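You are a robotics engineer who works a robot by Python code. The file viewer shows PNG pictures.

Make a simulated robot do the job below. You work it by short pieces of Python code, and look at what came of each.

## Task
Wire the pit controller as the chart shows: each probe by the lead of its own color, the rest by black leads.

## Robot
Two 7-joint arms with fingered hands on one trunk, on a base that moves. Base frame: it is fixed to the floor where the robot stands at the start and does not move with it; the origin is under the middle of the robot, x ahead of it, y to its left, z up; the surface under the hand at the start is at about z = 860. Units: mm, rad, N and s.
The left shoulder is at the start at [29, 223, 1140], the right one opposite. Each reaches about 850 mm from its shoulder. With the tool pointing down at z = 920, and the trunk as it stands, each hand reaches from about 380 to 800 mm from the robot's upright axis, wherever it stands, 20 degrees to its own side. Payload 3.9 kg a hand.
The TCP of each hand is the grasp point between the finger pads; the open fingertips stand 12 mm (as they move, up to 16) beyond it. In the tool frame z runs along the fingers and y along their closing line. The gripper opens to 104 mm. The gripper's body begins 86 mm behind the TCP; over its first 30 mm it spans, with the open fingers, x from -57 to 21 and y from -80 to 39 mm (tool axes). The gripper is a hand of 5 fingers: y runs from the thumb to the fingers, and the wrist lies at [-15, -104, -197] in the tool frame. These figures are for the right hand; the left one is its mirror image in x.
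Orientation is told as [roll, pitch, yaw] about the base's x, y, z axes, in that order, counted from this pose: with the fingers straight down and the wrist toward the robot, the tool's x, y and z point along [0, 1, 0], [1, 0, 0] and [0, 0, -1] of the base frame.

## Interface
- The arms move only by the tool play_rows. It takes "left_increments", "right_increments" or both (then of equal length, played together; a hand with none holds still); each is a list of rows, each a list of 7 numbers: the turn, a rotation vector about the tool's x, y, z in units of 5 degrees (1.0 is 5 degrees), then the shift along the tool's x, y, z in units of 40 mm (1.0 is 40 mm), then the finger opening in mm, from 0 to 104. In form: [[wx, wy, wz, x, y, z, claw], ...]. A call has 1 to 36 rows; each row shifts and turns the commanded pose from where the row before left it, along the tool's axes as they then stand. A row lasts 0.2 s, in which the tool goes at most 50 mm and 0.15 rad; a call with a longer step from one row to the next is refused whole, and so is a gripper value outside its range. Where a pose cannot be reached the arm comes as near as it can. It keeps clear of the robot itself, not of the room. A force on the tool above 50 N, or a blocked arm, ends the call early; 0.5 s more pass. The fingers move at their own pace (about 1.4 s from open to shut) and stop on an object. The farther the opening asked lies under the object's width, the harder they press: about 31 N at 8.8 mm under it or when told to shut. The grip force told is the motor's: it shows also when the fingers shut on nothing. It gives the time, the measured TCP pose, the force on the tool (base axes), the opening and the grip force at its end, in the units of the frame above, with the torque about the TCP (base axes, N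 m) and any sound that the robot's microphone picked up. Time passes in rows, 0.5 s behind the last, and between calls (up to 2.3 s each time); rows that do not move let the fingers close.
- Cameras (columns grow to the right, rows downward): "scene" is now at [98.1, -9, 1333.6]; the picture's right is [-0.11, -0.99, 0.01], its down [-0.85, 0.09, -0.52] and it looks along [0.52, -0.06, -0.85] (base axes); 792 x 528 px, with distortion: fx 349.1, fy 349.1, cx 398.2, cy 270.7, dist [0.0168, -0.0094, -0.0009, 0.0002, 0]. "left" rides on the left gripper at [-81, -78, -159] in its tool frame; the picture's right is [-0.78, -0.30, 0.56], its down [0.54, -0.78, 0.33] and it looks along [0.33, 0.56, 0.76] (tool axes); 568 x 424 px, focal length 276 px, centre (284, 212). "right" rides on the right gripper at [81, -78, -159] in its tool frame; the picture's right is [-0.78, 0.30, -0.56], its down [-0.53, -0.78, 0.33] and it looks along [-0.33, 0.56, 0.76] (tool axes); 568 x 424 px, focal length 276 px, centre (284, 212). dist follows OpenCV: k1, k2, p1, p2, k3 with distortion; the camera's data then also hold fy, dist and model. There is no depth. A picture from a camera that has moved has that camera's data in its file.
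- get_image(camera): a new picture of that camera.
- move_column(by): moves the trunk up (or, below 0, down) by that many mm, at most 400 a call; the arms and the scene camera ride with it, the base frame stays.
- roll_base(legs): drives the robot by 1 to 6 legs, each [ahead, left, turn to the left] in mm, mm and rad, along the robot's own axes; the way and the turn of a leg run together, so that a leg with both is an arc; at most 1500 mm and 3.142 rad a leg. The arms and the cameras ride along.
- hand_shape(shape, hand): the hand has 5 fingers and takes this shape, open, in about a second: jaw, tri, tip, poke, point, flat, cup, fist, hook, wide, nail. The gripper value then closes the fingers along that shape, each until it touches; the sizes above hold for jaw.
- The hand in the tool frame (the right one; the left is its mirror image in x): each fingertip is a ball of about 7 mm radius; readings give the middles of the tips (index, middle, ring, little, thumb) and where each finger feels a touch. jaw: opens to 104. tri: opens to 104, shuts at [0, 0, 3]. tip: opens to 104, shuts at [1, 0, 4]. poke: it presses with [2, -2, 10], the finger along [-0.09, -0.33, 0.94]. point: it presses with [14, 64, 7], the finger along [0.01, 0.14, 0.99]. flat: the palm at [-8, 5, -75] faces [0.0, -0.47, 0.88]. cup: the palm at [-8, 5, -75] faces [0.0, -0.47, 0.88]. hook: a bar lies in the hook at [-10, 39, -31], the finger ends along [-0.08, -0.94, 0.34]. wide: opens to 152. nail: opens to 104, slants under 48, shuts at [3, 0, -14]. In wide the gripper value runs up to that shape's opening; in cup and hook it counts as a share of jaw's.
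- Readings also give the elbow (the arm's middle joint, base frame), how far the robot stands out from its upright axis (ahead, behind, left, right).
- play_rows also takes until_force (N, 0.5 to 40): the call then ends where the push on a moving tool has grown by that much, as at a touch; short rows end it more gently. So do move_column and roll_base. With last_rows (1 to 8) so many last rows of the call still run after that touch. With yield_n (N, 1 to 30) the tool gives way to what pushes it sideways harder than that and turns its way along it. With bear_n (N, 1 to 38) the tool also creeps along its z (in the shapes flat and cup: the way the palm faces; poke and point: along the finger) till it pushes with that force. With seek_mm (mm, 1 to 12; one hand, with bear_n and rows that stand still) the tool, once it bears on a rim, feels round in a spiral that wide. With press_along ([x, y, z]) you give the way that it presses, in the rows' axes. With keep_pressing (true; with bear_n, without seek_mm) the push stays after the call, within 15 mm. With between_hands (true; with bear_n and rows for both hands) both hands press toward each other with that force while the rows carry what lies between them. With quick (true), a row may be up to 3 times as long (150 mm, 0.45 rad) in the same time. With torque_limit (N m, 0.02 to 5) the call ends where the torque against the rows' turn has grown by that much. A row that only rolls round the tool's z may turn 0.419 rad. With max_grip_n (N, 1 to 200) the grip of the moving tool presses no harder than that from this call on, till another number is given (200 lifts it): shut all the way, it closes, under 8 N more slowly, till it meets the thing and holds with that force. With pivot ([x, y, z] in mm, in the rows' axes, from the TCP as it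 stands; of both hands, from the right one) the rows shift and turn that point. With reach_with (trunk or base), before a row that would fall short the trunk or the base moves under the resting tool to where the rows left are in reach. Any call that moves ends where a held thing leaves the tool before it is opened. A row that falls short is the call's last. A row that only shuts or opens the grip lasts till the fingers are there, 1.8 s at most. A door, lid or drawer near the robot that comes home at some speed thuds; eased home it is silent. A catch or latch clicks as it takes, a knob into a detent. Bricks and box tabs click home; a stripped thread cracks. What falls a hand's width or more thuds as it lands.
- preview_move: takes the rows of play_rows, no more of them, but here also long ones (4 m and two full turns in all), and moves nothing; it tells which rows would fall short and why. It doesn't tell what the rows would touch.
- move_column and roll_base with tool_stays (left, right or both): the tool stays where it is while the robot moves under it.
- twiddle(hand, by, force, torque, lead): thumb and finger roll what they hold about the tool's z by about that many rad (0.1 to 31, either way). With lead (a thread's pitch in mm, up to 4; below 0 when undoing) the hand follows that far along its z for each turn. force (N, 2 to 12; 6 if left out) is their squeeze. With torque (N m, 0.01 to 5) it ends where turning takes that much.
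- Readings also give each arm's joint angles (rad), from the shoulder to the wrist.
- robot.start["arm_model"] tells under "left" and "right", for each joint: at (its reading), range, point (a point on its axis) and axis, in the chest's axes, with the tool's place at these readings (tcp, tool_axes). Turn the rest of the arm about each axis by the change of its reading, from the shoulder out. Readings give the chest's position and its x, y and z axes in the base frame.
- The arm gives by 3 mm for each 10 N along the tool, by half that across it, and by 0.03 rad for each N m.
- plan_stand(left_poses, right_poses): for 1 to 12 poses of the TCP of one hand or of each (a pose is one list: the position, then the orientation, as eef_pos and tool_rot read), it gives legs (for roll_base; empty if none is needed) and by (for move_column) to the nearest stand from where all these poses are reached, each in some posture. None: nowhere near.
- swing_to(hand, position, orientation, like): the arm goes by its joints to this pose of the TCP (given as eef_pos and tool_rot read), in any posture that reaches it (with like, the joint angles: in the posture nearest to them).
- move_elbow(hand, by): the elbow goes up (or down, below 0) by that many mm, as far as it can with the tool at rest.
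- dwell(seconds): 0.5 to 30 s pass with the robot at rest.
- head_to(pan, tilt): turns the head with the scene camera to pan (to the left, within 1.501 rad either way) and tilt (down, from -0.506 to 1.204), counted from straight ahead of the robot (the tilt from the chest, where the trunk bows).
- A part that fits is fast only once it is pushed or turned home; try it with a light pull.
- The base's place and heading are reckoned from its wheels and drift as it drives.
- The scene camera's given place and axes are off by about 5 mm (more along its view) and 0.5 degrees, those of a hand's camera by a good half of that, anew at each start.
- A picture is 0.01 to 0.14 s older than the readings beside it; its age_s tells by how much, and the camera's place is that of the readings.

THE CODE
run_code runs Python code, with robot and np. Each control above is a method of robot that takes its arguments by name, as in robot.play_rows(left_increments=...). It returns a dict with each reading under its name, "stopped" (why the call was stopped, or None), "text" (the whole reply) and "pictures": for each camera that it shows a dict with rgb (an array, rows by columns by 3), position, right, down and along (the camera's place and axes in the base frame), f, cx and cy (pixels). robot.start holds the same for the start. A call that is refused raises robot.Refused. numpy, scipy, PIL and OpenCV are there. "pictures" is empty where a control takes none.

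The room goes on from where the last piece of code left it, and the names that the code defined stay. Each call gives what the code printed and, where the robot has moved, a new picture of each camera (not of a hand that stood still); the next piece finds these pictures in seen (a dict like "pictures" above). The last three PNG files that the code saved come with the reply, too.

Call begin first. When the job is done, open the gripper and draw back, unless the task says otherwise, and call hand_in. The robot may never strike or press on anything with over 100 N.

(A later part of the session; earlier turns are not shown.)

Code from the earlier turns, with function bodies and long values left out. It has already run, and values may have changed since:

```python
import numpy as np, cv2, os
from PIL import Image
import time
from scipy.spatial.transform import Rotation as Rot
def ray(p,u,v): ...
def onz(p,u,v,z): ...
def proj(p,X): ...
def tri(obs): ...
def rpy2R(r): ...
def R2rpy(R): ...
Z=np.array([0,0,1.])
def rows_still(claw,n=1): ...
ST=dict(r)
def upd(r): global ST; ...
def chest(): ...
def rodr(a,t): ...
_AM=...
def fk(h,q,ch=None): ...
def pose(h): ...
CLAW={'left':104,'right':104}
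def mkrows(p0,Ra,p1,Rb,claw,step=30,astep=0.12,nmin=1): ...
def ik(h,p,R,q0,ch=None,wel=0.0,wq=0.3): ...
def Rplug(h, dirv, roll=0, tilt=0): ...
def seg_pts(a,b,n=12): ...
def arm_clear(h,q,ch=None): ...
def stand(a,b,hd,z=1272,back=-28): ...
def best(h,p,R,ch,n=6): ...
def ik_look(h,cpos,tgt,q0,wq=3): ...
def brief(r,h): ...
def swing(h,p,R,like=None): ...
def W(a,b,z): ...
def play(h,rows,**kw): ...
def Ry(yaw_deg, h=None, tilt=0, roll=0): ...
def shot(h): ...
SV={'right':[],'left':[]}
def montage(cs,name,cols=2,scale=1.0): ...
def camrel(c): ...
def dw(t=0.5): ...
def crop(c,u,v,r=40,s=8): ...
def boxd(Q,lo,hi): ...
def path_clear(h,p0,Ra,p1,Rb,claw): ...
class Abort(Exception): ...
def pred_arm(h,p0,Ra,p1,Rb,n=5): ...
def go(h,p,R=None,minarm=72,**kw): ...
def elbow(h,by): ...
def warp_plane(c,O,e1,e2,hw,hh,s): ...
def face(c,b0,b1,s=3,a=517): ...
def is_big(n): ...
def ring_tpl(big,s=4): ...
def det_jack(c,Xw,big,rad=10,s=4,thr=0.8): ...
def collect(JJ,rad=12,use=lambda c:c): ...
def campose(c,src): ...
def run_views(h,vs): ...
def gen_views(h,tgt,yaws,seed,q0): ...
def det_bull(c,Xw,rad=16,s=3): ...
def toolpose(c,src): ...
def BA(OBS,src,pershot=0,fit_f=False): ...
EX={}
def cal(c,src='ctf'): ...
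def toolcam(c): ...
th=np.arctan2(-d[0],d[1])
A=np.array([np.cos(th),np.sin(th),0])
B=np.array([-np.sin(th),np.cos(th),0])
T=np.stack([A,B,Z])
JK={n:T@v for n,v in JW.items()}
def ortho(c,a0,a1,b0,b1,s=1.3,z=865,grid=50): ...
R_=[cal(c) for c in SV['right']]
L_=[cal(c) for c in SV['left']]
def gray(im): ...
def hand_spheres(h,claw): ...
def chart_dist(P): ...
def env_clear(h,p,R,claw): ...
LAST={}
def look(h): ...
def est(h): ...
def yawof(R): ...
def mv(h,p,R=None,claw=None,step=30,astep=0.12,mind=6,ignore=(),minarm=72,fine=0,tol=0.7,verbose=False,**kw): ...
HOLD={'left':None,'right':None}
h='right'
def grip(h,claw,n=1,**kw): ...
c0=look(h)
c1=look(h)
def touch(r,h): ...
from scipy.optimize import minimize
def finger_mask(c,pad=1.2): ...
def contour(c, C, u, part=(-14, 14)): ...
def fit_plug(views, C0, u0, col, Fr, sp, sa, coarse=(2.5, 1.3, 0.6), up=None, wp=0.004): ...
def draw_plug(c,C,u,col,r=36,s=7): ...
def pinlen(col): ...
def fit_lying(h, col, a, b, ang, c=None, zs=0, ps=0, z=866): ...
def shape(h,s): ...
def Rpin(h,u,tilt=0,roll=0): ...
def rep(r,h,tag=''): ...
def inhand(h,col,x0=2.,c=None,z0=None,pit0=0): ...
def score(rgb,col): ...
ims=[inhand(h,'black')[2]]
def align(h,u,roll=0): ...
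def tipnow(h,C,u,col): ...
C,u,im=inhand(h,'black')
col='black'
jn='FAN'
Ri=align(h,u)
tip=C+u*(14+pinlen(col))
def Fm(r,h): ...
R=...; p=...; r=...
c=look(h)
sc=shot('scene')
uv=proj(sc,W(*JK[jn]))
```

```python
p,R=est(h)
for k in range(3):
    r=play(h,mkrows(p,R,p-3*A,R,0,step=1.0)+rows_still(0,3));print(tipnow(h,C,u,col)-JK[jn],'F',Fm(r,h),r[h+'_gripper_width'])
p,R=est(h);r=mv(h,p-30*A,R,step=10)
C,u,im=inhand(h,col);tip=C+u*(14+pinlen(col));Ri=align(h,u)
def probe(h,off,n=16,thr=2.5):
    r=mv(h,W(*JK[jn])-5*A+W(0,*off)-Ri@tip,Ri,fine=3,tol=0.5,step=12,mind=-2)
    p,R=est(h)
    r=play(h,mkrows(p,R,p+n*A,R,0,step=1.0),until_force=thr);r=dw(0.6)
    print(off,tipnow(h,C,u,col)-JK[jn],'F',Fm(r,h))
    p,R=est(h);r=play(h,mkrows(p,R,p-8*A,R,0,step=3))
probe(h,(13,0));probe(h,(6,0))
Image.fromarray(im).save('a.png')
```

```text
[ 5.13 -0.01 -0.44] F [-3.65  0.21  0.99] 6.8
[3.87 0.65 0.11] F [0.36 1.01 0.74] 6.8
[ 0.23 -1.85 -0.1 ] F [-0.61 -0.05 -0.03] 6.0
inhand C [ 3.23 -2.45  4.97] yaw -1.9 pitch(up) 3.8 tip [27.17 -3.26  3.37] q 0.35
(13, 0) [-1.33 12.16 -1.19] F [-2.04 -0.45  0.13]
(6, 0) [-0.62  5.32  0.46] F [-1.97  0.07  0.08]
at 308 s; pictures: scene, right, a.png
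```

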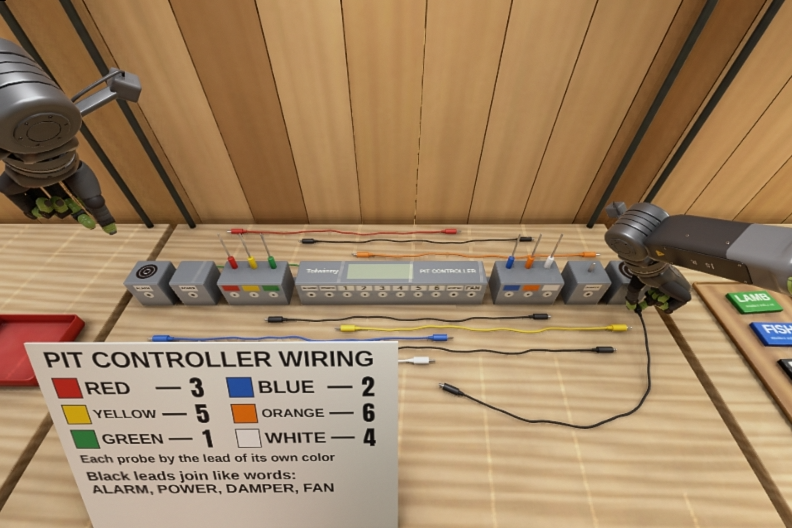

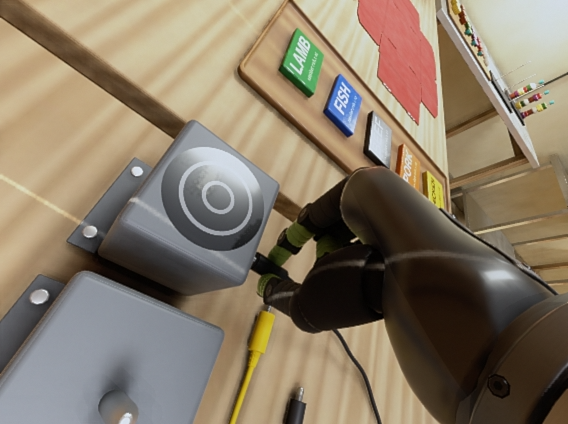

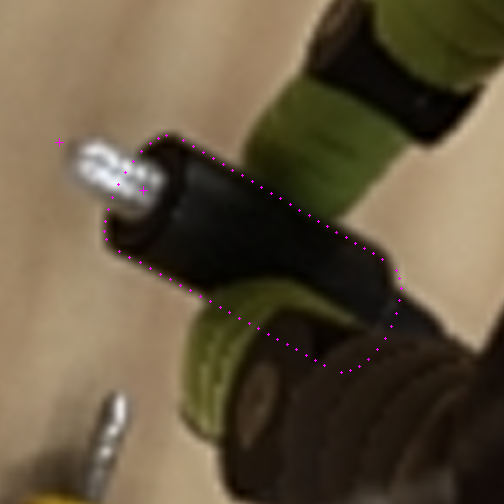

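```python
p,R=est(h);r=mv(h,p-25*A,R,step=10)
DIM={'black':dict(L=28.,R=6.,Lp=9.5,Rp=2.75),'col':dict(L=28.,R=6.,Lp=14.,Rp=1.75)}
def dim(col): return DIM['black' if col=='black' else 'col']
def pinlen(col): return dim(col)['Lp']+dim(col)['L']/2-14
AN=np.linspace(0,2*np.pi,28,endpoint=False);CS=np.stack([np.cos(AN),np.sin(AN)],1)
class PF:
    def __init__(s,c,C,u,col,rad=None,SS=6,extra=None):
        s.c=c;s.col=col;s.SS=SS;uv=proj(c,C+5*u);d=(C-c['position'])@c['along'];s.r=r=int(rad or 30*276/d+7)
        s.o=np.round(uv).astype(int)-r;pad=cv2.copyMakeBorder(c['rgb'],80,80,80,80,cv2.BORDER_REPLICATE)
        s.I=pad[s.o[1]+80:s.o[1]+80+2*r,s.o[0]+80:s.o[0]+80+2*r].astype(np.float32)
        M=finger_mask(c,1.0) if 'tips' in c else np.zeros(c['rgb'].shape[:2],np.uint8)
        if extra is not None: M=M|extra
        s.M=cv2.copyMakeBorder(M,80,80,80,80,cv2.BORDER_CONSTANT,value=1)[s.o[1]+80:s.o[1]+80+2*r,s.o[0]+80:s.o[0]+80+2*r]==0
        Y,X=np.mgrid[:2*r,:2*r];s.X=X+s.o[0];s.Y=Y+s.o[1];s.setband(C,u,dim(col))
    def polys(s,C,u,D):
        c=s.c;v=c['position']-C;e1=np.cross(u,v);e1/=np.linalg.norm(e1);e2=np.cross(e1,u);E=CS@np.stack([e1,e2]);L=D['L']/2
        cir=lambda k,r:C+k*u+r*E
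        Rp,Lp=D['Rp'],D['Lp']
        P=proj(c,np.vstack([cir(L,D['R']),cir(-L,D['R']),cir(-L,3.4),cir(-L-7,2.7),cir(L,Rp),cir(L+Lp-Rp,Rp),cir(L+Lp-0.35*Rp,0.75*Rp),cir(L+Lp,0.3*Rp)])).reshape(8,-1,2)
        body=P[:2].reshape(-1,2);cone=P[2:4].reshape(-1,2);pin=P[4:].reshape(-1,2)
        ff=(c['position']-(C+L*u))@u>0;rf=(c['position']-(C-L*u))@u<0
        if ff: return [('cone',cone),('body',body),('face',P[0]),('pin',pin)]
        if rf: return [('pin',pin),('body',body),('face',P[1]),('cone',cone)]
        return [('pin',pin),('cone',cone),('body',body)]
    def cover(s,C,u,D):
        n=2*s.r;SS=s.SS;Lb=np.zeros((n*SS,n*SS),np.uint8);ids=dict(cone=1,body=2,face=3,pin=4)
        for nm,P in s.polys(C,u,D):
            Q=((P-s.o+0.5)*SS-0.5)*16;cv2.fillConvexPoly(Lb,cv2.convexHull(np.round(Q).astype(np.int32)),ids[nm],cv2.LINE_8,4)
        oh=np.dstack([(Lb==k) for k in (1,2,3,4)]).view(np.uint8)*np.uint8(255)
        return cv2.GaussianBlur(cv2.resize(oh,(n,n),interpolation=cv2.INTER_AREA).astype(np.float32)/255,(0,0),0.6)
    def setband(s,C,u,D,w=3):
        cv=s.cover(C,u,D);m=(cv[...,1:].sum(2)>0.4).astype(np.uint8)
        s.band=(cv2.dilate(m,cv2.getStructuringElement(cv2.MORPH_ELLIPSE,(2*w+1,2*w+1)))>0)&s.M
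        s.y=s.I[s.band];s.px=np.stack([s.X[s.band],s.Y[s.band]],1).astype(float)
    def cost(s,C,u,D,ret=False):
        cv=s.cover(C,u,D)[s.band];bg=1-cv.sum(1)
        p0,p1=proj(s.c,[C,C+14*u]);ax=p1-p0;ln=np.linalg.norm(ax);ax/=ln;d=(C-s.c['position'])@s.c['along'];k=276.3/d
        al=(s.px-p0)@ax/(14*k);ac=(s.px-p0)@np.array([-ax[1],ax[0]])/(6*k)
        hat=lambda t,kn:[np.clip(1-abs(np.clip(t,kn[0],kn[-1])-x)/(kn[1]-kn[0]),0,1) for x in kn]
        acp=ac*6/D['Rp']
        Bs=[bg,bg*al,bg*ac,bg*al*al,bg*al*ac,cv[:,0]]+[cv[:,1]*x for x in hat(ac,np.linspace(-.9,.9,6))]+[cv[:,1]*al,cv[:,2],cv[:,2]*ac]+[cv[:,3]*x for x in hat(acp,np.linspace(-.6,.6,3))]
        Bm=np.stack(Bs,1);w=np.ones(len(Bm))
        for it in range(2):
            Bw=Bm*w[:,None];co=np.linalg.solve(Bw.T@Bm+1e-2*np.eye(Bm.shape[1]),Bw.T@s.y);e=Bm@co-s.y
            m=e.mean(1);e2=m**2+3*((e-m[:,None])**2).mean(1);w=1/np.sqrt(1+e2/100)
        if ret:
            im=s.I.copy();im[s.band]=Bm@co;return im
        return np.mean(np.sqrt(1+e2/100)-1)
def refine(views,C0,u0,col,Fr,sp,sa,up,fitdim=(),wp=0.004,C1=None,u1=None):
    s1=np.cross(up,u0);s1/=np.linalg.norm(s1);s2=np.cross(u0,s1);sig=np.r_[sp,sa].astype(float);free=sig>0;nf=free.sum();D0=dim(col)
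    def unpack(y):
        x=np.zeros(5);x[free]=y[:nf];u=u0+np.tan(np.radians(x[3]*3))*s1+np.tan(np.radians(x[4]*3))*s2;D=dict(D0)
        for i,k in enumerate(fitdim):D[k]=D0[k]+y[nf+i]
        return C0+Fr@x[:3],u/np.linalg.norm(u),D,x*np.array([1,1,1,3,3])
    y=np.zeros(nf+len(fitdim))
    if C1 is not None: y[:nf]=np.r_[Fr.T@(C1-C0),np.degrees(np.arctan2(u1@s1,u1@u0))/3,np.degrees(np.arctan2(u1@s2,u1@u0))/3][free]
    C,u,D,_=unpack(y);pf=[PF(c,C,u,col) for c in views]
    def f(y,pri=1):
        C,u,D,x=unpack(y);return sum(p.cost(C,u,D) for p in pf)+pri*wp*((x[free]/sig[free])**2).sum()
    for st in (1.2,0.6):
        y=minimize(f,y,method='Nelder-Mead',options=dict(initial_simplex=np.vstack([y,y+np.eye(len(y))*st]),xatol=0.04,fatol=3e-4,maxfev=350)).x
        C,u,D,x=unpack(y)
        for p_ in pf:p_.setband(C,u,D)
    return C,u,D,f(y,0)/len(pf),pf
def draw2(pf,C,u,D,r=34,s=7):
    c=pf.c;uv=proj(c,C+4*u);im=crop(c,uv[0],uv[1],r,s).astype(np.float32)/255
    im=(255*im**(0.6 if pf.col=='black' else 1)).astype(np.uint8).copy();cl=(255,0,255) if pf.col!='red' else (0,255,255)
    for nm,P in pf.polys(C,u,D):
        if nm=='cone':continue
        H=cv2.convexHull(((P-uv+r)*s+(s-1)/2).astype(np.float32))[:,0]
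        for q in H: cv2.circle(im,(int(round(q[0])),int(round(q[1]))),1,cl,-1)
    return im
ims=[];t0=time.time()
for col_,a,b,an,vs in [('black',402,-310,-90,[R_[2],R_[3],R_[4]]),('yellow',453,-348,-90,[R_[2],R_[3],R_[4]]),('blue',430,18,-90,[R_[5],R_[6],R_[7]]),('black',400,232,90,[L_[5],L_[6]])]:
    C_,u_,_=fit_lying('x',col_,a,b,an,c=vs)
    C_,u_,D,q,pf=refine(vs,C_,u_,col_,T.T,[9,9,9],[20,0],Z,fitdim=('L','R','Lp','Rp'))
    print(col_,T@C_,{k:round(v,2) for k,v in D.items()},q,time.time()-t0);ims+=[draw2(p_,C_,u_,D,34,5) for p_ in pf[:2]]
montage(ims,'a.png',4)
```

```text
plug [ 405.81 -301.11  866.  ] ang -90.5 pitch 0.0 q 0.35
black [ 405.28 -301.67  869.74] {'L': np.float64(27.73), 'R': np.float64(6.14), 'Lp': np.float64(7.92), 'Rp': np.float64(5.64)} 0.333103126051711 4.329785346984863
plug [ 455.79 -349.64  866.  ] ang -89.9 pitch 0.0 q 0.51
yellow [ 455.44 -348.98  867.73] {'L': np.float64(27.56), 'R': np.float64(6.1), 'Lp': np.float64(12.67), 'Rp': np.float64(2.07)} 0.36890424752533146 7.3150622844696045
plug [433.42  16.99 866.  ] ang -90.0 pitch 0.0 q 0.58
blue [433.49  16.88 866.03] {'L': np.float64(27.64), 'R': np.float64(6.09), 'Lp': np.float64(13.65), 'Rp': np.float64(1.67)} 0.5895498939057431 10.829898118972778
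plug [408.53 251.   866.  ] ang 89.5 pitch 0.0 q 0.41
black [408.65 250.74 868.77] {'L': np.float64(27.39), 'R': np.float64(6.15), 'Lp': np.float64(9.11), 'Rp': np.float64(2.53)} 0.6095449251417214 12.82754373550415
at 309 s; pictures: scene, right, a.png
```

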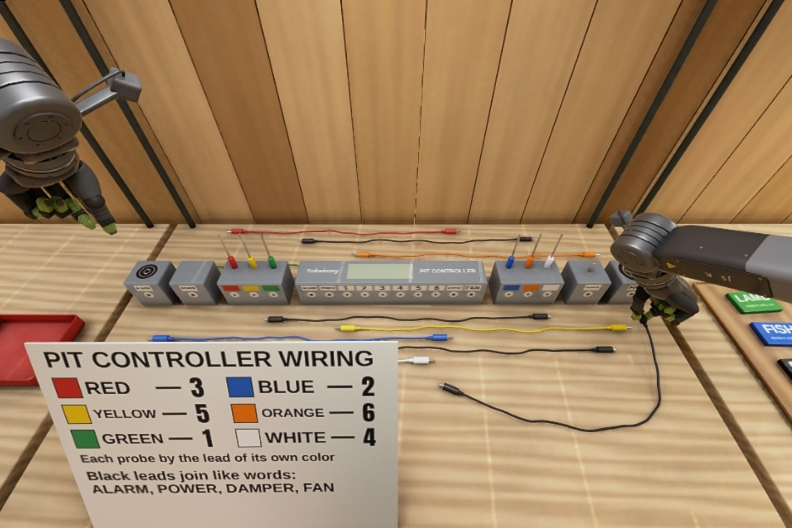

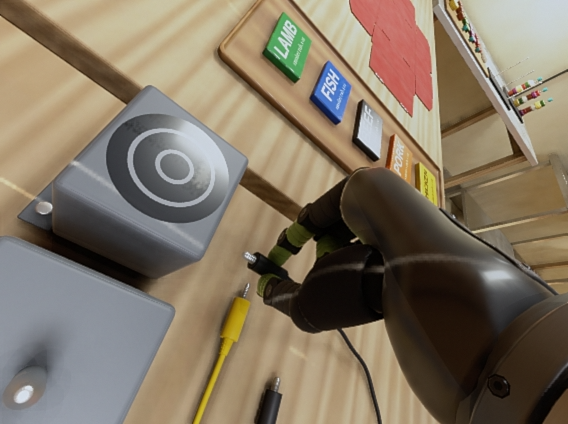

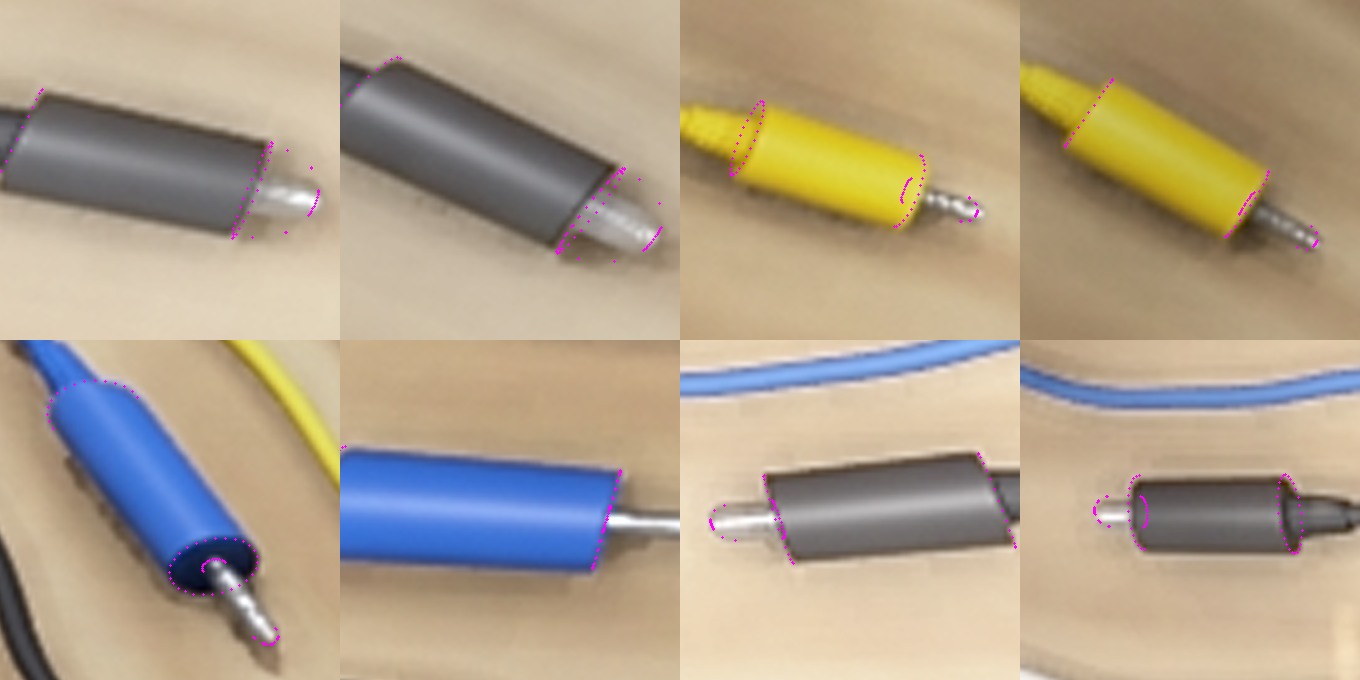

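```python
DIM={'black':dict(L=27.6,R=6.1,Lp=9.3,Rp=2.7),'col':dict(L=27.6,R=6.1,Lp=13.7,Rp=1.75)}
def angs(u): return np.degrees(np.arcsin(u[1])),np.degrees(np.arcsin(-u[2]))
def inhand(h,col,x0=2.,c=None,pit0=0,starts=(0,14)):
    c=c or look(h);t=toolcam(c);sg=1 if h=='right' else -1;up=np.array([0,0,-1.])
    tp=c['tips'];y0=(tp[0][1]+tp[4][1])/2+0.3;z0=4.5
    uu=lambda a:np.array([sg*np.cos(np.radians(a)),0,-np.sin(np.radians(a))])
    res=[]
    for st in starts:
        u0=uu(pit0+st);C0=np.array([0,y0,z0])+x0*u0
        C1,u1,q=fit_plug([t],C0,u0,col,np.eye(3),[6,1.,0.8],[4,2],up=up)
        res.append(refine([t],C0,u0,col,np.eye(3),[9,0.8,1.0],[8,40],up,wp=0.01,C1=C1,u1=u1))
    C,u,D,q,pf=min(res,key=lambda x:x[3]);tip=C+u*(14+pinlen(col))
    print('inhand C',C,'yaw %.1f pitch(up) %.1f'%angs(u),'tip',tip,'q %.2f'%q,'alts',[np.round(angs(x[1]),1).tolist() for x in res])
    return C,u,draw2(pf[0],C,u,D)
ims=[]
for cc in (c0,c1,None):
    C,u,im=inhand(h,'black',c=cc);ims.append(im)
montage(ims,'a.png',3)
```

```text
inhand C [ 5.54 -0.71  4.99] yaw -0.9 pitch(up) -6.5 tip [28.48 -1.06  7.61] q 0.27 alts [[-0.9, -6.5], [-4.2, -2.1]]
inhand C [ 6.55 -2.23  5.71] yaw -1.6 pitch(up) -2.8 tip [29.62 -2.88  6.85] q 0.38 alts [[-1.6, -2.8], [-6.3, 7.1]]
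inhand C [ 5.22 -1.87  5.33] yaw -2.5 pitch(up) 8.8 tip [28.03 -2.88  1.8 ] q 0.42 alts [[-2.5, 8.8], [-3.5, 10.5]]
at 309 s; pictures: a.png
```

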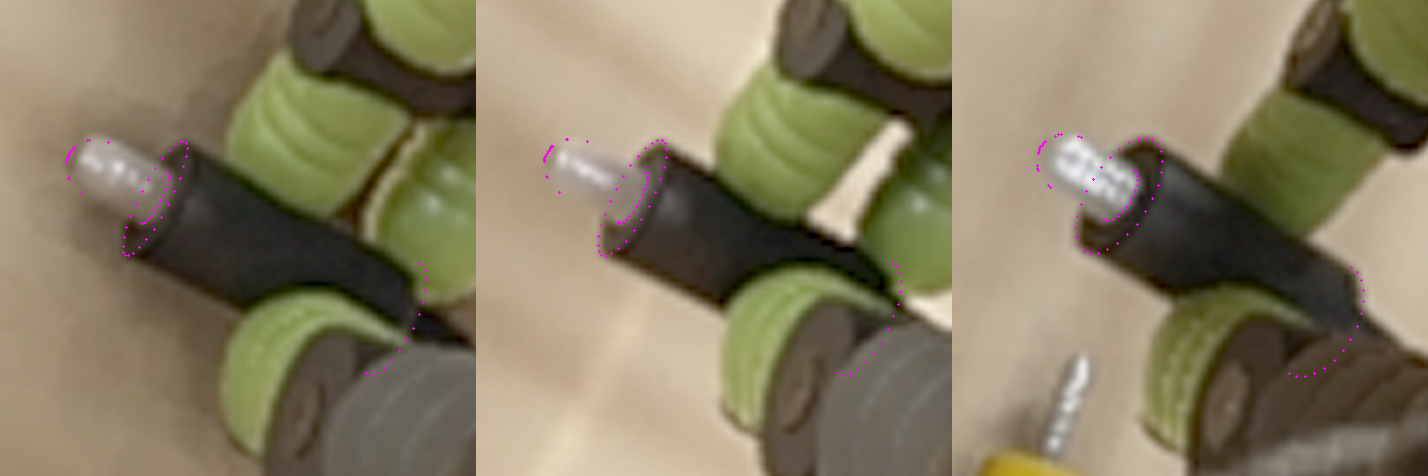

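```python
def scan(c,col,C,u,ths=(-12,-8,-4,0,4,8,12),z0=4.5,y0=None):
    t=toolcam(c);D=dim(col);tp=c['tips']
    y0=(tp[0][1]+tp[4][1])/2+0.3 if y0 is None else y0
    v=t['position']-C;v/=np.linalg.norm(v);n=np.cross(u,v);n/=np.linalg.norm(n);pf=PF(t,C,u,col);pf.setband(C,u,D,4);out=[]
    F=C+13.8*u;wv=np.cross(v,n);vf=t['position']-F;vf/=np.linalg.norm(vf)
    def mk(y,a):
        uu=Rot.from_rotvec(v*np.radians(y[2]*2.5)).apply(Rot.from_rotvec(n*np.radians(a)).apply(u));Ff=F+y[0]*n+y[1]*wv
        # slide along the view ray so that the axis meets the pinch point as nearly as it can
        P0=Ff-uu*Ff[0]/uu[0];dv=vf-uu*vf[0]/uu[0];w=np.array([0,1/0.8**2,1/0.8**2]);k=((np.array([0,y0,z0])-P0)*dv*w).sum()/(dv*dv*w).sum()
        return Ff+k*vf-13.8*uu,uu
    y=np.zeros(3)
    for a in ths:
        o=minimize(lambda y:pf.cost(*mk(y,a),D),y,method='Nelder-Mead',options=dict(initial_simplex=np.vstack([y,y+np.eye(3)*0.5]),xatol=0.03,fatol=3e-4,maxfev=110));y=o.x
        out.append((a,o.fun,*mk(y,a)))
    return out,pf
t0=time.time()
for cc in (c0,c1,LAST['right']):
    C,u,im=inhand(h,'black',c=cc,starts=(5,))
    out,pf=scan(cc,'black',C,u)
    print(' | '.join('p%.1f y%.1f %.3f'%(angs(o[3])[1],angs(o[3])[0],o[1]) for o in out))
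print(time.time()-t0)
```

```text
inhand C [ 5.72 -0.78  4.75] yaw -1.9 pitch(up) -4.2 tip [28.74 -1.55  6.45] q 0.27 alts [[-1.9, -4.2]]
p-15.0 y3.4 0.282 | p-11.3 y1.9 0.273 | p-7.7 y0.1 0.264 | p-4.2 y-1.8 0.256 | p-0.6 y-3.6 0.259 | p3.0 y-5.4 0.269 | p6.5 y-7.3 0.282
inhand C [ 6.17 -1.83  6.55] yaw -1.6 pitch(up) -4.2 tip [29.2  -2.45  8.24] q 0.36 alts [[-1.6, -4.2]]
p-15.0 y3.6 0.413 | p-11.5 y1.7 0.391 | p-7.7 y0.5 0.365 | p-4.1 y-1.3 0.362 | p-0.3 y-2.7 0.407 | p3.4 y-4.2 0.464 | p7.1 y-5.7 0.531
inhand C [ 5.23 -2.07  4.92] yaw -1.8 pitch(up) 7.6 tip [28.12 -2.79  1.89] q 0.43 alts [[-1.8, 7.6]]
p-3.2 y3.6 0.595 | p0.4 y1.8 0.531 | p3.9 y-0.1 0.458 | p7.5 y-1.8 0.416 | p11.1 y-3.7 0.433 | p14.5 y-5.7 0.511 | p17.8 y-8.0 0.642
3.9361422061920166
at 309 s; pictures: none, as the robot has not moved
```

```python
def putdown(h,a,b,yaw,tilt=0,open_=22):
    R=Ry(yaw,h,tilt);mv(h,W(a,b,884),R,step=15,fine=1)
    p,R=est(h);r=play(h,mkrows(p,R,p-14*Z,R,CLAW[h],step=2.5),until_force=2.5)
    r=grip(h,open_,2);HOLD[h]=None
    p,R=est(h);mv(h,p+45*Z,R,step=12)
def locate(h,col,a,b,ang,cs=None,free=False):
    cs=cs or [look(h)]
    C,u,_=fit_lying(h,col,a,b,ang,c=cs,zs=6 if free else 0,ps=10 if free else 0)
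    C,u,D,q,pf=refine(cs,C,u,col,T.T,[9,9,6 if free else 0],[20,15 if free else 0],Z);t=T@u
    print(' refined',T@C,'ang %.1f pitch %.1f q %.2f'%(np.degrees(np.arctan2(t[1],t[0])),np.degrees(np.arcsin(t[2])),q))
    return C,u,[draw2(p_,C,u,D,34,6) for p_ in pf]
putdown(h,370,-395,-90)
C,u,ims=locate(h,'black',374,-393,0)
montage(ims,'a.png',1)
```

```text
plug [ 375.45 -395.84  866.  ] ang 1.4 pitch 0.0 q 0.39
 refined [ 375.15 -395.82  866.  ] ang 2.3 pitch 0.0 q 0.35
at 315 s; pictures: scene, right, a.png
```

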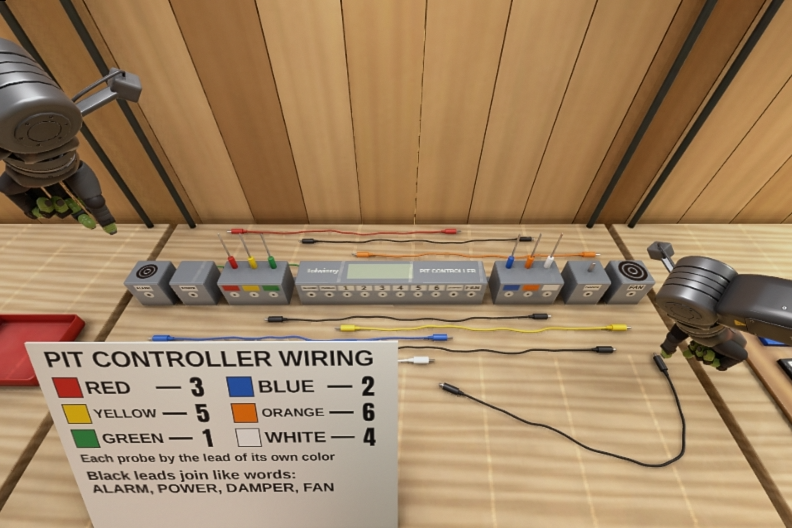

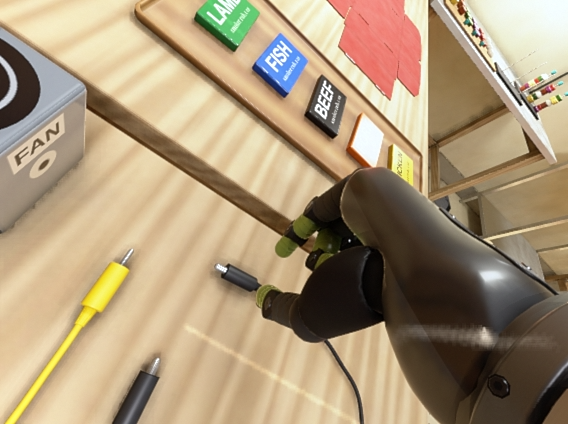

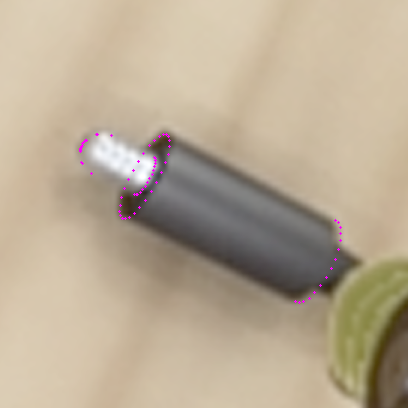

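```python
def pick(h,col,C,u,tilt=15,back=3.,op=22,g=10,press=4,lift=15,roll=0,side=0.):
    Rg=Rpin(h,u,tilt,roll);uh=u*[1,1,0];uh=uh/np.linalg.norm(uh)
    tgt=C-back*u;pg=tgt-Rg@np.array([0,side,3.3]);pg[2]=tgt[2]+15
    p,R=est(h)
    if np.linalg.norm((p-pg)[:2])>6 or Rot.from_matrix(R.T@Rg).magnitude()>0.1: mv(h,np.r_[pg[:2],max(p[2],pg[2]+15)],Rg,claw=op,mind=2)
    mv(h,pg,Rg,claw=op,fine=2,step=10,mind=1,ignore=('table',))
    dn=Rg.T@(-Z)
    p,R=est(h);r=play(h,mkrows(p,R,p-5*Z,R,op,step=2.5)+rows_still(op,1))
    r=play(h,rows_still(op,6),bear_n=press,press_along=[float(x) for x in dn]);rep(r,h,'bear')
    ca=look(h)
    CLAW[h]=0;r=play(h,rows_still(0,2),bear_n=press,press_along=[float(x) for x in dn],max_grip_n=g);rep(r,h,'shut')
    cb=look(h);HOLD[h]=col
    p,R=est(h);r=mv(h,p+lift*Z,R,step=6);rep(r,h,'lift')
    return ca,cb,look(h)
def inhand(h,col,x0=3.,c=None,pit0=-15,z0=4.5):
    c=c or look(h);t=toolcam(c);sg=1 if h=='right' else -1;up=np.array([0,0,-1.])
    tp=c['tips'];y0=(tp[0][1]+tp[4][1])/2+0.3
    u0=np.array([sg*np.cos(np.radians(pit0)),0,-np.sin(np.radians(pit0))]);C0=np.array([0,y0,z0])+x0*u0
    C1,u1,q=fit_plug([t],C0,u0,col,np.eye(3),[6,1.5,0.8],[6,2],up=up)
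    C,u,D,q,pf=refine([t],C0,u0,col,np.eye(3),[9,0.8,1.0],[8,30],up,wp=0.01,C1=C1,u1=u1)
    out,pf=scan(c,col,C,u,z0=z0);a=np.array([o[0] for o in out]);f=np.array([o[1] for o in out]);k=int(np.clip(np.argmin(f),1,len(f)-2))
    co=np.polyfit(a[k-1:k+2],f[k-1:k+2],2);am=np.clip(-co[1]/2/co[0],a[k-1],a[k+1]) if co[0]>0 else a[np.argmin(f)]
    C=np.array([np.interp(am,a,[o[2][i] for o in out]) for i in range(3)]);u=np.array([np.interp(am,a,[o[3][i] for o in out]) for i in range(3)]);u/=np.linalg.norm(u)
    print('inhand C',C,'yaw %.1f pitch %.1f'%angs(u),'tip',C+u*(14+pinlen(col)),'scan',np.round(f,2))
    return C,u,draw2(pf,C,u,D,32,6)
cs=pick(h,'black',C,u)
ims=[inhand(h,'black',c=cc,z0=z)[2] for cc,z in zip(cs,(6,5,4.5))]
r=mv(h,W(440,-386,904),Ry(-90,h,15),step=12);rep(r,h)
C,u,im=inhand(h,'black');montage(ims+[im],'a.png',4)
```

```text
bear z 872.3 w 21.1 g 0.0 F [0.07 0.17 2.31] tips [[-0.3, 18.4, 4.7], [-8.1, -4.5, -47.6], [0.7, -19.7, 3.0]] touch [None, None, None, None, [-5.1, -21.0, 11.8]] 
shut z 872.7 w 4.2 g 10.0 F [-0.33  1.22  3.24] tips [[1.6, 8.3, 3.7], [-7.8, -4.3, -55.1], [0.0, -13.3, 3.9]] touch [[1.4, 3.9, 5.5], None, None, None, [-0.6, -8.5, 5.4]] 
lift z 885.8 w 2.9 g 4.9 F [-0.22 -0.29  0.4 ] tips [[0.4, 9.0, 4.9], [-8.3, -2.4, -56.8], [0.0, -13.3, 3.9]] touch [[1.2, 3.9, 4.3], None, None, None, [0.0, -8.3, 6.2]] 
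inhand C [ 1.13 -0.23  6.2 ] yaw -1.3 pitch -12.8 tip [23.66 -0.75 11.31] scan [0.77 0.73 0.72 0.72 0.72 0.73 0.73]
inhand C [ 2.26 -3.01  5.68] yaw -5.4 pitch -12.0 tip [24.75 -5.18 10.48] scan [0.71 0.72 0.67 0.65 0.64 0.65 0.66]
inhand C [ 2.1  -2.78  5.3 ] yaw -2.0 pitch -13.0 tip [24.59 -3.57 10.5 ] scan [0.86 0.85 0.79 0.76 0.77 0.79 0.81]
 z 904.1 w 2.9 g 4.7 F [ 0.01 -0.32 -0.2 ] tips [[0.4, 9.0, 4.9], [-8.3, -2.4, -56.8], [0.0, -13.3, 3.9]] touch [[0.6, 3.6, 4.4], None, None, None, [0.1, -7.7, 5.1]] 
inhand C [ 2.14 -2.76  5.3 ] yaw -1.5 pitch -12.8 tip [24.66 -3.34 10.41] scan [0.84 0.84 0.79 0.77 0.77 0.8  0.82]
at 326 s; pictures: scene, right, a.png
```

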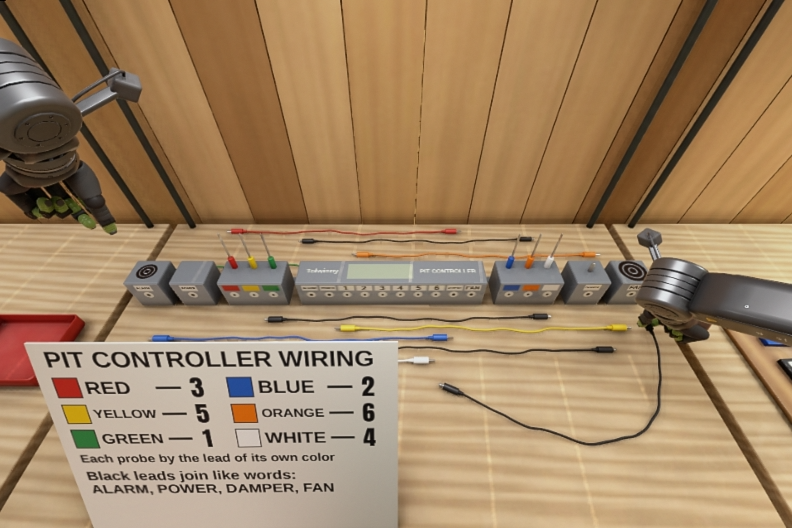

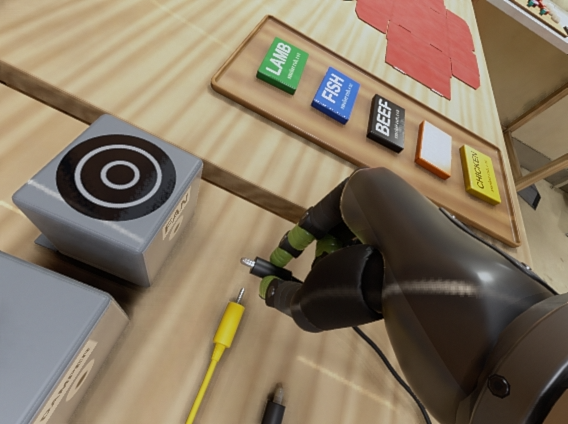

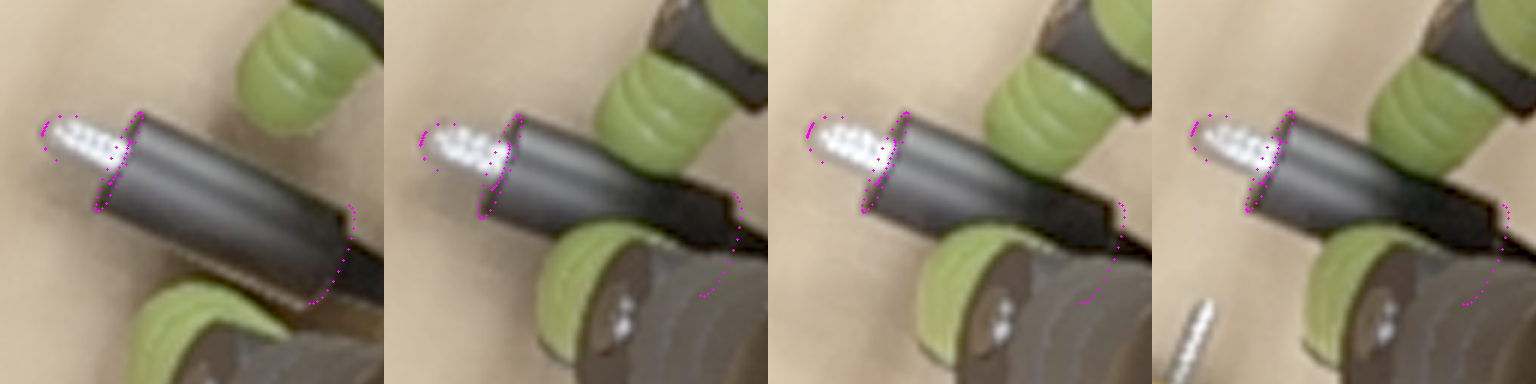

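```python
def inhand(h,col,x0=3.,c=None,pit0=-15,z0=6.0,bias=0.,fix=None,quiet=False):
    c=c or look(h);t=toolcam(c);sg=1 if h=='right' else -1;up=np.array([0,0,-1.])
    tp=c['tips'];y0=(tp[0][1]+tp[4][1])/2+0.3
    u0=np.array([sg*np.cos(np.radians(pit0)),0,-np.sin(np.radians(pit0))]);C0=np.array([0,y0,z0])+x0*u0
    C1,u1,q=fit_plug([t],C0,u0,col,np.eye(3),[6,1.5,0.8],[6,2],up=up)
    C,u,D,q,pf=refine([t],C0,u0,col,np.eye(3),[9,0.8,1.0],[8,8],up,wp=0.01,C1=C1,u1=u1)
    out,pf=scan(c,col,C,u,z0=z0);a=np.array([angs(o[3])[1] for o in out]);f=np.array([o[1] for o in out]);k=int(np.clip(np.argmin(f),1,len(f)-2))
    co=np.polyfit(a[k-1:k+2],f[k-1:k+2],2);am=np.clip(-co[1]/2/co[0],a[k-1],a[k+1]) if co[0]>0 else a[np.argmin(f)]
    raw=am;am=am+bias if fix is None else fix
    C=np.array([np.interp(am,a,[o[2][i] for o in out]) for i in range(3)]);u=np.array([np.interp(am,a,[o[3][i] for o in out]) for i in range(3)]);u/=np.linalg.norm(u)
    if not quiet: print('inhand C',C,'yaw %.1f pitch %.1f'%angs(u),'(raw %.1f)'%raw,'tip',C+u*(14+pinlen(col)),'scan',np.round(f,2))
    return C,u,draw2(pf,C,u,D,32,6)
def sounds(r): return [l for l in r['text'].split('\n') if any(k in l.lower() for k in ('sound','click','heard','thud','microphone'))]
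def push(h,jn,C,u,col,d,step=0.75,lat=(0,0),**kw):
    p,R=est(h)
    r=play(h,mkrows(p,R,p+W(d,*lat),R,CLAW[h],step=step)+rows_still(CLAW[h],3),**kw)
    print('  tip',tipnow(h,C,u,col)-JK[jn],'F',Fm(r,h),'w',r[h+'_gripper_width'],'g',r[h+'_grasp_force'],r['stopped'] or '',sounds(r) or '');return r
C,u,im=inhand(h,'black',fix=-14.5);tip=C+u*(14+pinlen(col));Ri=align(h,u)
r=mv(h,W(*JK[jn])-5*A-Ri@tip,Ri,fine=3,tol=0.5,step=12,mind=-2)
print(tipnow(h,C,u,col)-JK[jn])
r=push(h,jn,C,u,col,5,1.5)
for k in range(7):
    r=push(h,jn,C,u,col,2,1)
    if Fm(r,h)[0]<-5: break
c=look(h);Image.fromarray(crop(c,265,260,40,8)).save('a.png')
```

```text
inhand C [ 1.51 -2.22  6.52] yaw -1.0 pitch -14.5 (raw -12.5) tip [23.87 -2.64 12.3 ] scan [0.81 0.8  0.76 0.74 0.74 0.75 0.78]
[-6.08 -1.1  -0.2 ]
  tip [-0.06 -0.82  0.7 ] F [-0.26 -0.07 -0.16] w 3.0 g 4.3  
  tip [ 1.52 -0.73  0.05] F [-1.95  0.12  0.1 ] w 3.0 g 4.9  
  tip [ 2.37 -1.57 -0.17] F [-3.32 -0.17  0.23] w 2.8 g 10.4  
  tip [ 3.44 -1.3   0.65] F [-5.   -0.43 -0.05] w 2.2 g 10.8
at 334 s; pictures: scene, right, a.png
```

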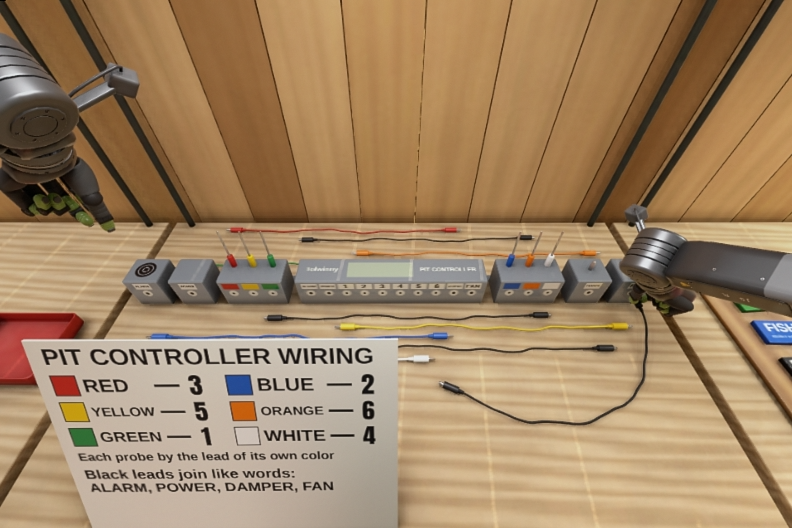

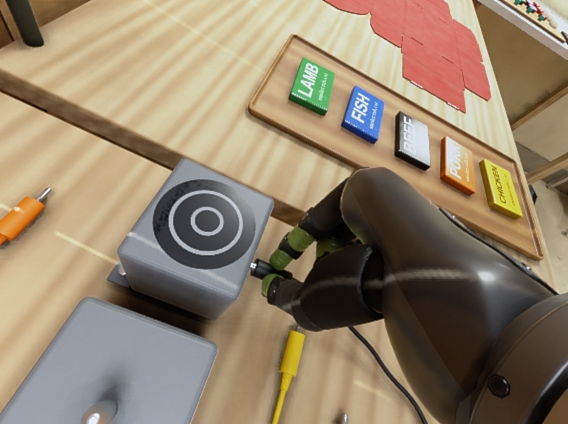

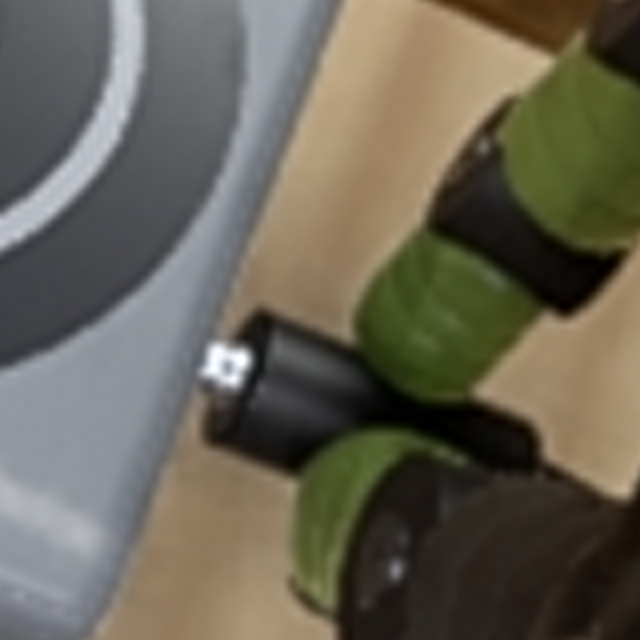

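```python
p,R=est(h);r=mv(h,p-25*A,R,step=6);rep(r,h)
putdown(h,370,-395,-90,8)
shape(h,'tri');grip(h,24,2)
C,u,ims=locate(h,'black',374,-393,0)
cs=pick(h,'black',C,u,tilt=0,back=1.0,g=10)
ims+=[inhand(h,'black',c=cc,pit0=0,x0=1)[2] for cc in cs[1:]]
r=mv(h,W(440,-386,906),Ry(-90,h,0),step=12);rep(r,h)
C,u,im=inhand(h,'black',pit0=0,x0=1);montage([cv2.resize(i,(384,384)) for i in ims+[im]],'a.png',4)
```

```text
z 906.9 w 3.1 g 4.9 F [-0.16  0.16 -0.7 ] tips [[0.6, 8.4, 4.6], [-7.8, -3.6, -57.0], [1.5, -12.5, 2.6]] touch [[1.7, 3.7, 6.1], None, None, None, [1.3, -7.1, 5.4]] 
plug [ 370.88 -395.31  866.  ] ang 1.6 pitch 0.0 q 0.42
 refined [ 371.7 -395.3  866. ] ang 2.3 pitch 0.0 q 0.40
bear z 872.4 w 23.3 g 0.1 F [-0.35  0.21  2.58] tips [[9.0, 18.2, 4.0], [-8.7, 18.9, 3.1], [1.2, -19.0, 2.8]] touch [None, None, None, None, [3.6, -22.5, 12.1]] 
shut z 872.0 w 5.0 g 2.6 F [0.04 1.68 4.81] tips [[9.8, 8.8, 5.5], [-9.1, 9.7, 4.3], [-0.7, -15.9, 4.1]] touch [[8.5, 3.4, 4.8], [-8.6, 4.5, 4.0], None, None, [2.1, -15.3, 10.5]] 
lift z 885.6 w 4.1 g 9.5 F [-0.04  0.73  1.  ] tips [[9.8, 8.8, 5.5], [-9.1, 9.7, 4.3], [-0.1, -13.3, 3.4]] touch [[9.4, 3.3, 4.9], [-9.0, 4.6, 3.6], None, None, [0.3, -7.7, 5.4]] 
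inhand C [ 1.68 -2.66  5.75] yaw -2.5 pitch -1.0 (raw -1.0) tip [24.76 -3.69  6.15] scan [0.6  0.58 0.56 0.54 0.52 0.53 0.59]
inhand C [ 2.1  -2.06  5.89] yaw -3.8 pitch 2.3 (raw 2.3) tip [25.13 -3.6   4.96] scan [0.61 0.56 0.5  0.47 0.47 0.53 0.64]
 z 903.6 w 5.5 g 10.1 F [ 0.28  0.1  -0.8 ] tips [[8.7, 8.6, 4.6], [-8.5, 10.1, 3.7], [-1.3, -12.8, 2.9]] touch [[8.9, 4.5, 4.5], [-9.4, 4.6, 4.3], None, None, [-0.1, -8.1, 3.8]] 
inhand C [ 1.91 -1.88  5.91] yaw -4.6 pitch 1.8 (raw 1.8) tip [24.93 -3.73  5.19] scan [0.6  0.53 0.47 0.43 0.45 0.53 0.68]
at 356 s; pictures: scene, right, a.png
```

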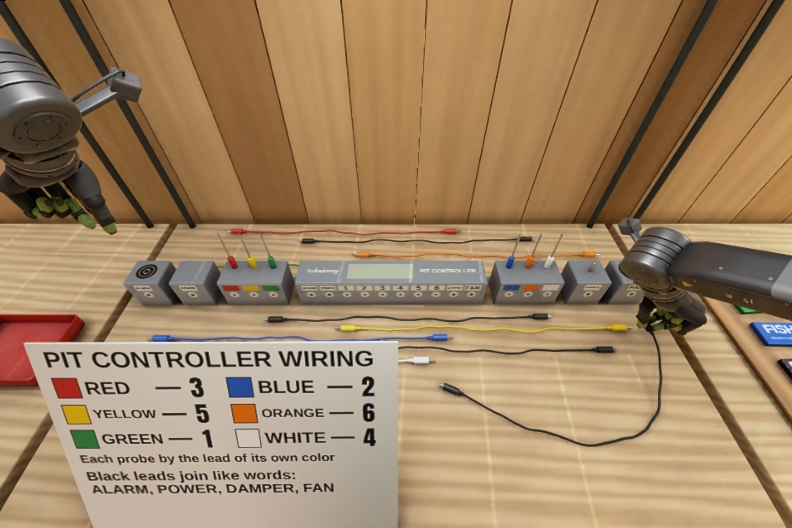

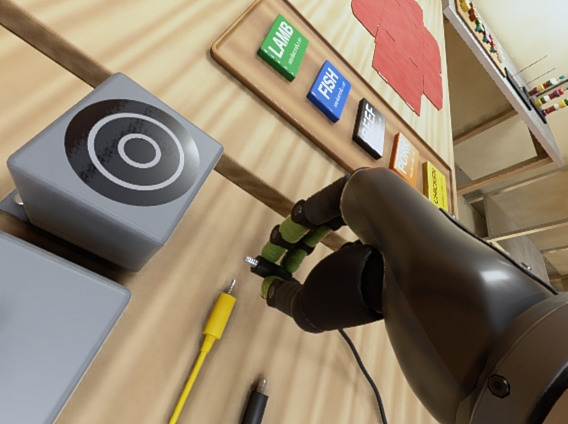

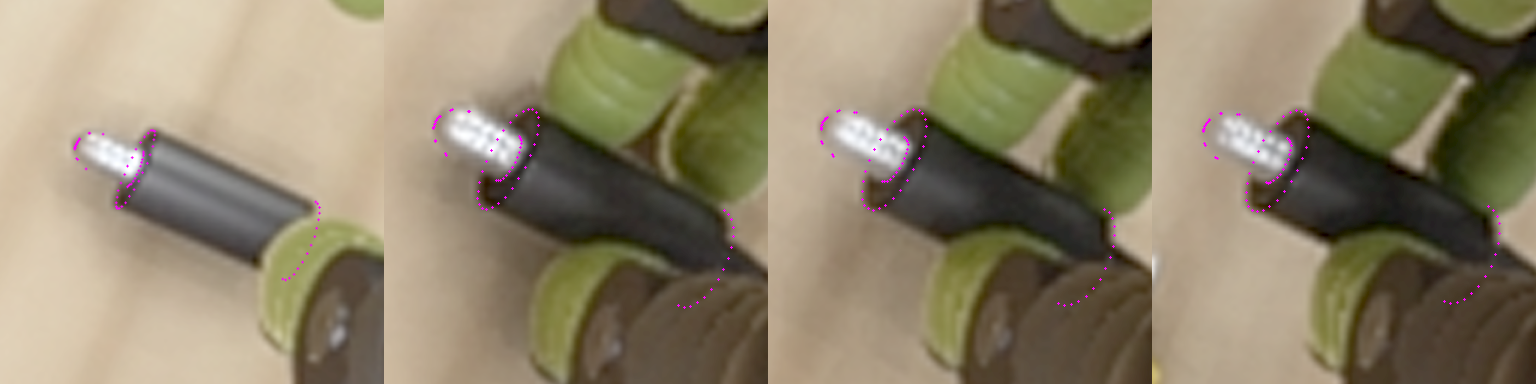

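```python
def hand_mask(h):
    c=SV[h][-1];M=np.zeros((424,568),np.uint8)
    P=np.array([(250,215),(290,175),(340,155),(400,155),(460,200),(568,270),(568,424),(380,424),(370,350),(290,350),(245,310)])
    if h=='left':P[:,0]=568-P[:,0]
    cv2.fillPoly(M,[P.astype(np.int32)],1);return M
def other_clear(h,p,R,ho,po,Ro):
    S=hand_spheres(h,20);P=p+S[:,:3]@R.T;S2=hand_spheres(ho,20);P2=po+S2[:,:3]@Ro.T
    return (np.linalg.norm(P[:,None]-P2[None],axis=2)-S[:,3][:,None]-S2[:,3][None]).min()
def find_obs(h,tgt,ho,po,Ro,n=2500,seed=0,top=6,amin=25):
    rg=np.random.default_rng(seed);M=hand_mask(h);sg=1 if h=='left' else -1;cand=[]
    for k in range(n):
        R=Ry(sg*rg.uniform(-100,30),h,rg.uniform(-50,50),rg.uniform(-60,60))
        el=np.radians(rg.uniform(15,45));az=np.radians(rg.uniform(-3,amin));D=rg.uniform(230,480)
        cp=tgt+D*(np.cos(el)*(np.cos(az)*sg*B-np.sin(az)*A)+np.sin(el)*Z)
        X=(R@EX[h]['R']).T@(tgt-cp)
        if X[2]<50: continue
        u,v=284+276.3*X[0]/X[2],212+276.3*X[1]/X[2]
        if not(45<u<523 and 45<v<379) or M[max(0,int(v)-25):int(v)+25,max(0,int(u)-25):int(u)+25].any(): continue
        p=cp-R@EX[h]['p'];e=env_clear(h,p,R,20)
        if min(e.values())<18 or e['table']<50 or other_clear(h,p,R,ho,po,Ro)<40: continue
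        cand.append((X[2]/np.cos(el),p,R,(round(u),round(v)),np.degrees(el),np.degrees(az),D))
    cand.sort(key=lambda x:x[0]);out=[];m=_AM[h]['rng']
    for c in cand[:120]:
        q,e=ik(h,c[1],c[2],ST[h+'_joint angles'],wq=1)
        if e<1 and np.min(np.minimum(q-m[:,0],m[:,1]-q))>0.12 and q[3]>0.6 and abs(q[5])>0.3 and arm_clear(h,q)>88:
            out.append(c+(q,));print(round(c[0]),T@c[1],np.degrees(R2rpy(c[2])-[0,0,th]),c[3],'el %.0f az %.0f D %.0f'%c[4:7],q,round(arm_clear(h,q)))
            if len(out)>=top:break
    return out
o=find_obs('left',W(490,-200,900),'right',W(470,-200,905),Ry(-90,'right'),n=6000)
```

```text
405 [ 501.88   94.8  1013.26] [ -0.52 -13.06 -41.64] (471, 79) el 37 az 22 D 423 [ 1.52  0.54 -1.78  1.81 -2.37  0.69 -2.17] 118
410 [ 548.28   24.24 1007.7 ] [ -1.79 -13.89 -52.58] (454, 123) el 41 az 15 D 376 [ 1.43  0.32 -1.66  1.42 -1.94  0.55 -2.77] 103
411 [ 533.06  130.54 1028.07] [ -8.93 -24.25 -39.19] (520, 128) el 33 az 15 D 468 [ 1.49  0.7  -1.8   1.77 -2.49  0.34 -2.08] 103
417 [510.31  78.72 985.83] [ -6.17  -3.3  -48.22] (420, 65) el 38 az 16 D 405 [ 1.38  0.44 -1.6   1.54 -1.89  0.76 -2.75] 92
461 [ 495.09  127.37 1019.43] [-17.81   0.32 -27.35] (491, 101) el 41 az 13 D 460 [ 1.42  0.62 -1.58  1.73 -1.93  0.83 -2.29] 104
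at 356 s; pictures: none, as the robot has not moved
```

```python
C,u,im=inhand(h,'black',pit0=0,x0=1,z0=5.3,fix=2);tip=C+u*(14+pinlen(col));Ri=align(h,u)
def peck(h,jn,C,u,col,Ri,off,thr=1.5,n=14,start=3.5):
    tip=C+u*(14+pinlen(col))
    r=mv(h,W(*JK[jn])-start*A+W(0,*off)-Ri@tip,Ri,fine=2,tol=0.6,step=12,mind=-3)
    t0=tipnow(h,C,u,col)-JK[jn];p,R=est(h)
    r=play(h,mkrows(p,R,p+n*A,R,CLAW[h],step=1.0),until_force=thr);s=r['stopped'];snd=sounds(r);r=dw(0.5)
    t=tipnow(h,C,u,col)-JK[jn]
    print(' peck',off,'from',t0,'to',t,'F',Fm(r,h),(s or 'free')[:18],snd or '')
    return t,r
def retract(h,d):
    p,R=est(h);return play(h,mkrows(p,R,p-d*A,R,CLAW[h],step=2.5))
for off in [(0,0),(0,1.7),(1.7,0),(0,-1.7),(-1.7,0)]:
    t,r=peck(h,jn,C,u,col,Ri,off)
    if t[0]>6: break
    retract(h,t[0]+4)
```

```text
inhand C [ 2.18 -2.15  5.29] yaw -4.6 pitch 2.0 (raw 1.6) tip [25.19 -4.01  4.48] scan [0.74 0.66 0.59 0.54 0.54 0.62 0.77]
 peck (0, 0) from [-3.62 -0.66  0.25] to [ 1.75 -0.22  1.3 ] F [-0.68 -0.23  0.63] stopped in row 7 ( 
 peck (0, 1.7) from [-3.36  0.27  1.23] to [ 1.83 -0.55  1.09] F [-0.82 -0.14  1.17] stopped in row 8 ( 
 peck (1.7, 0) from [-3.29  1.56  0.52] to [ 0.64  2.35 -0.81] F [-1.13  0.15 -0.22] stopped in row 8 ( 
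 peck (0, -1.7) from [-3.28 -0.94 -0.73] to [ 1.25 -0.65 -2.17] F [-0.37 -0.17 -0.43] stopped in row 7 ( 
 peck (-1.7, 0) from [-3.23 -1.76  0.13] to [ 0.72 -2.07 -0.03] F [-0.64  0.19 -0.13] stopped in row 7 (
at 380 s; pictures: scene, right
```

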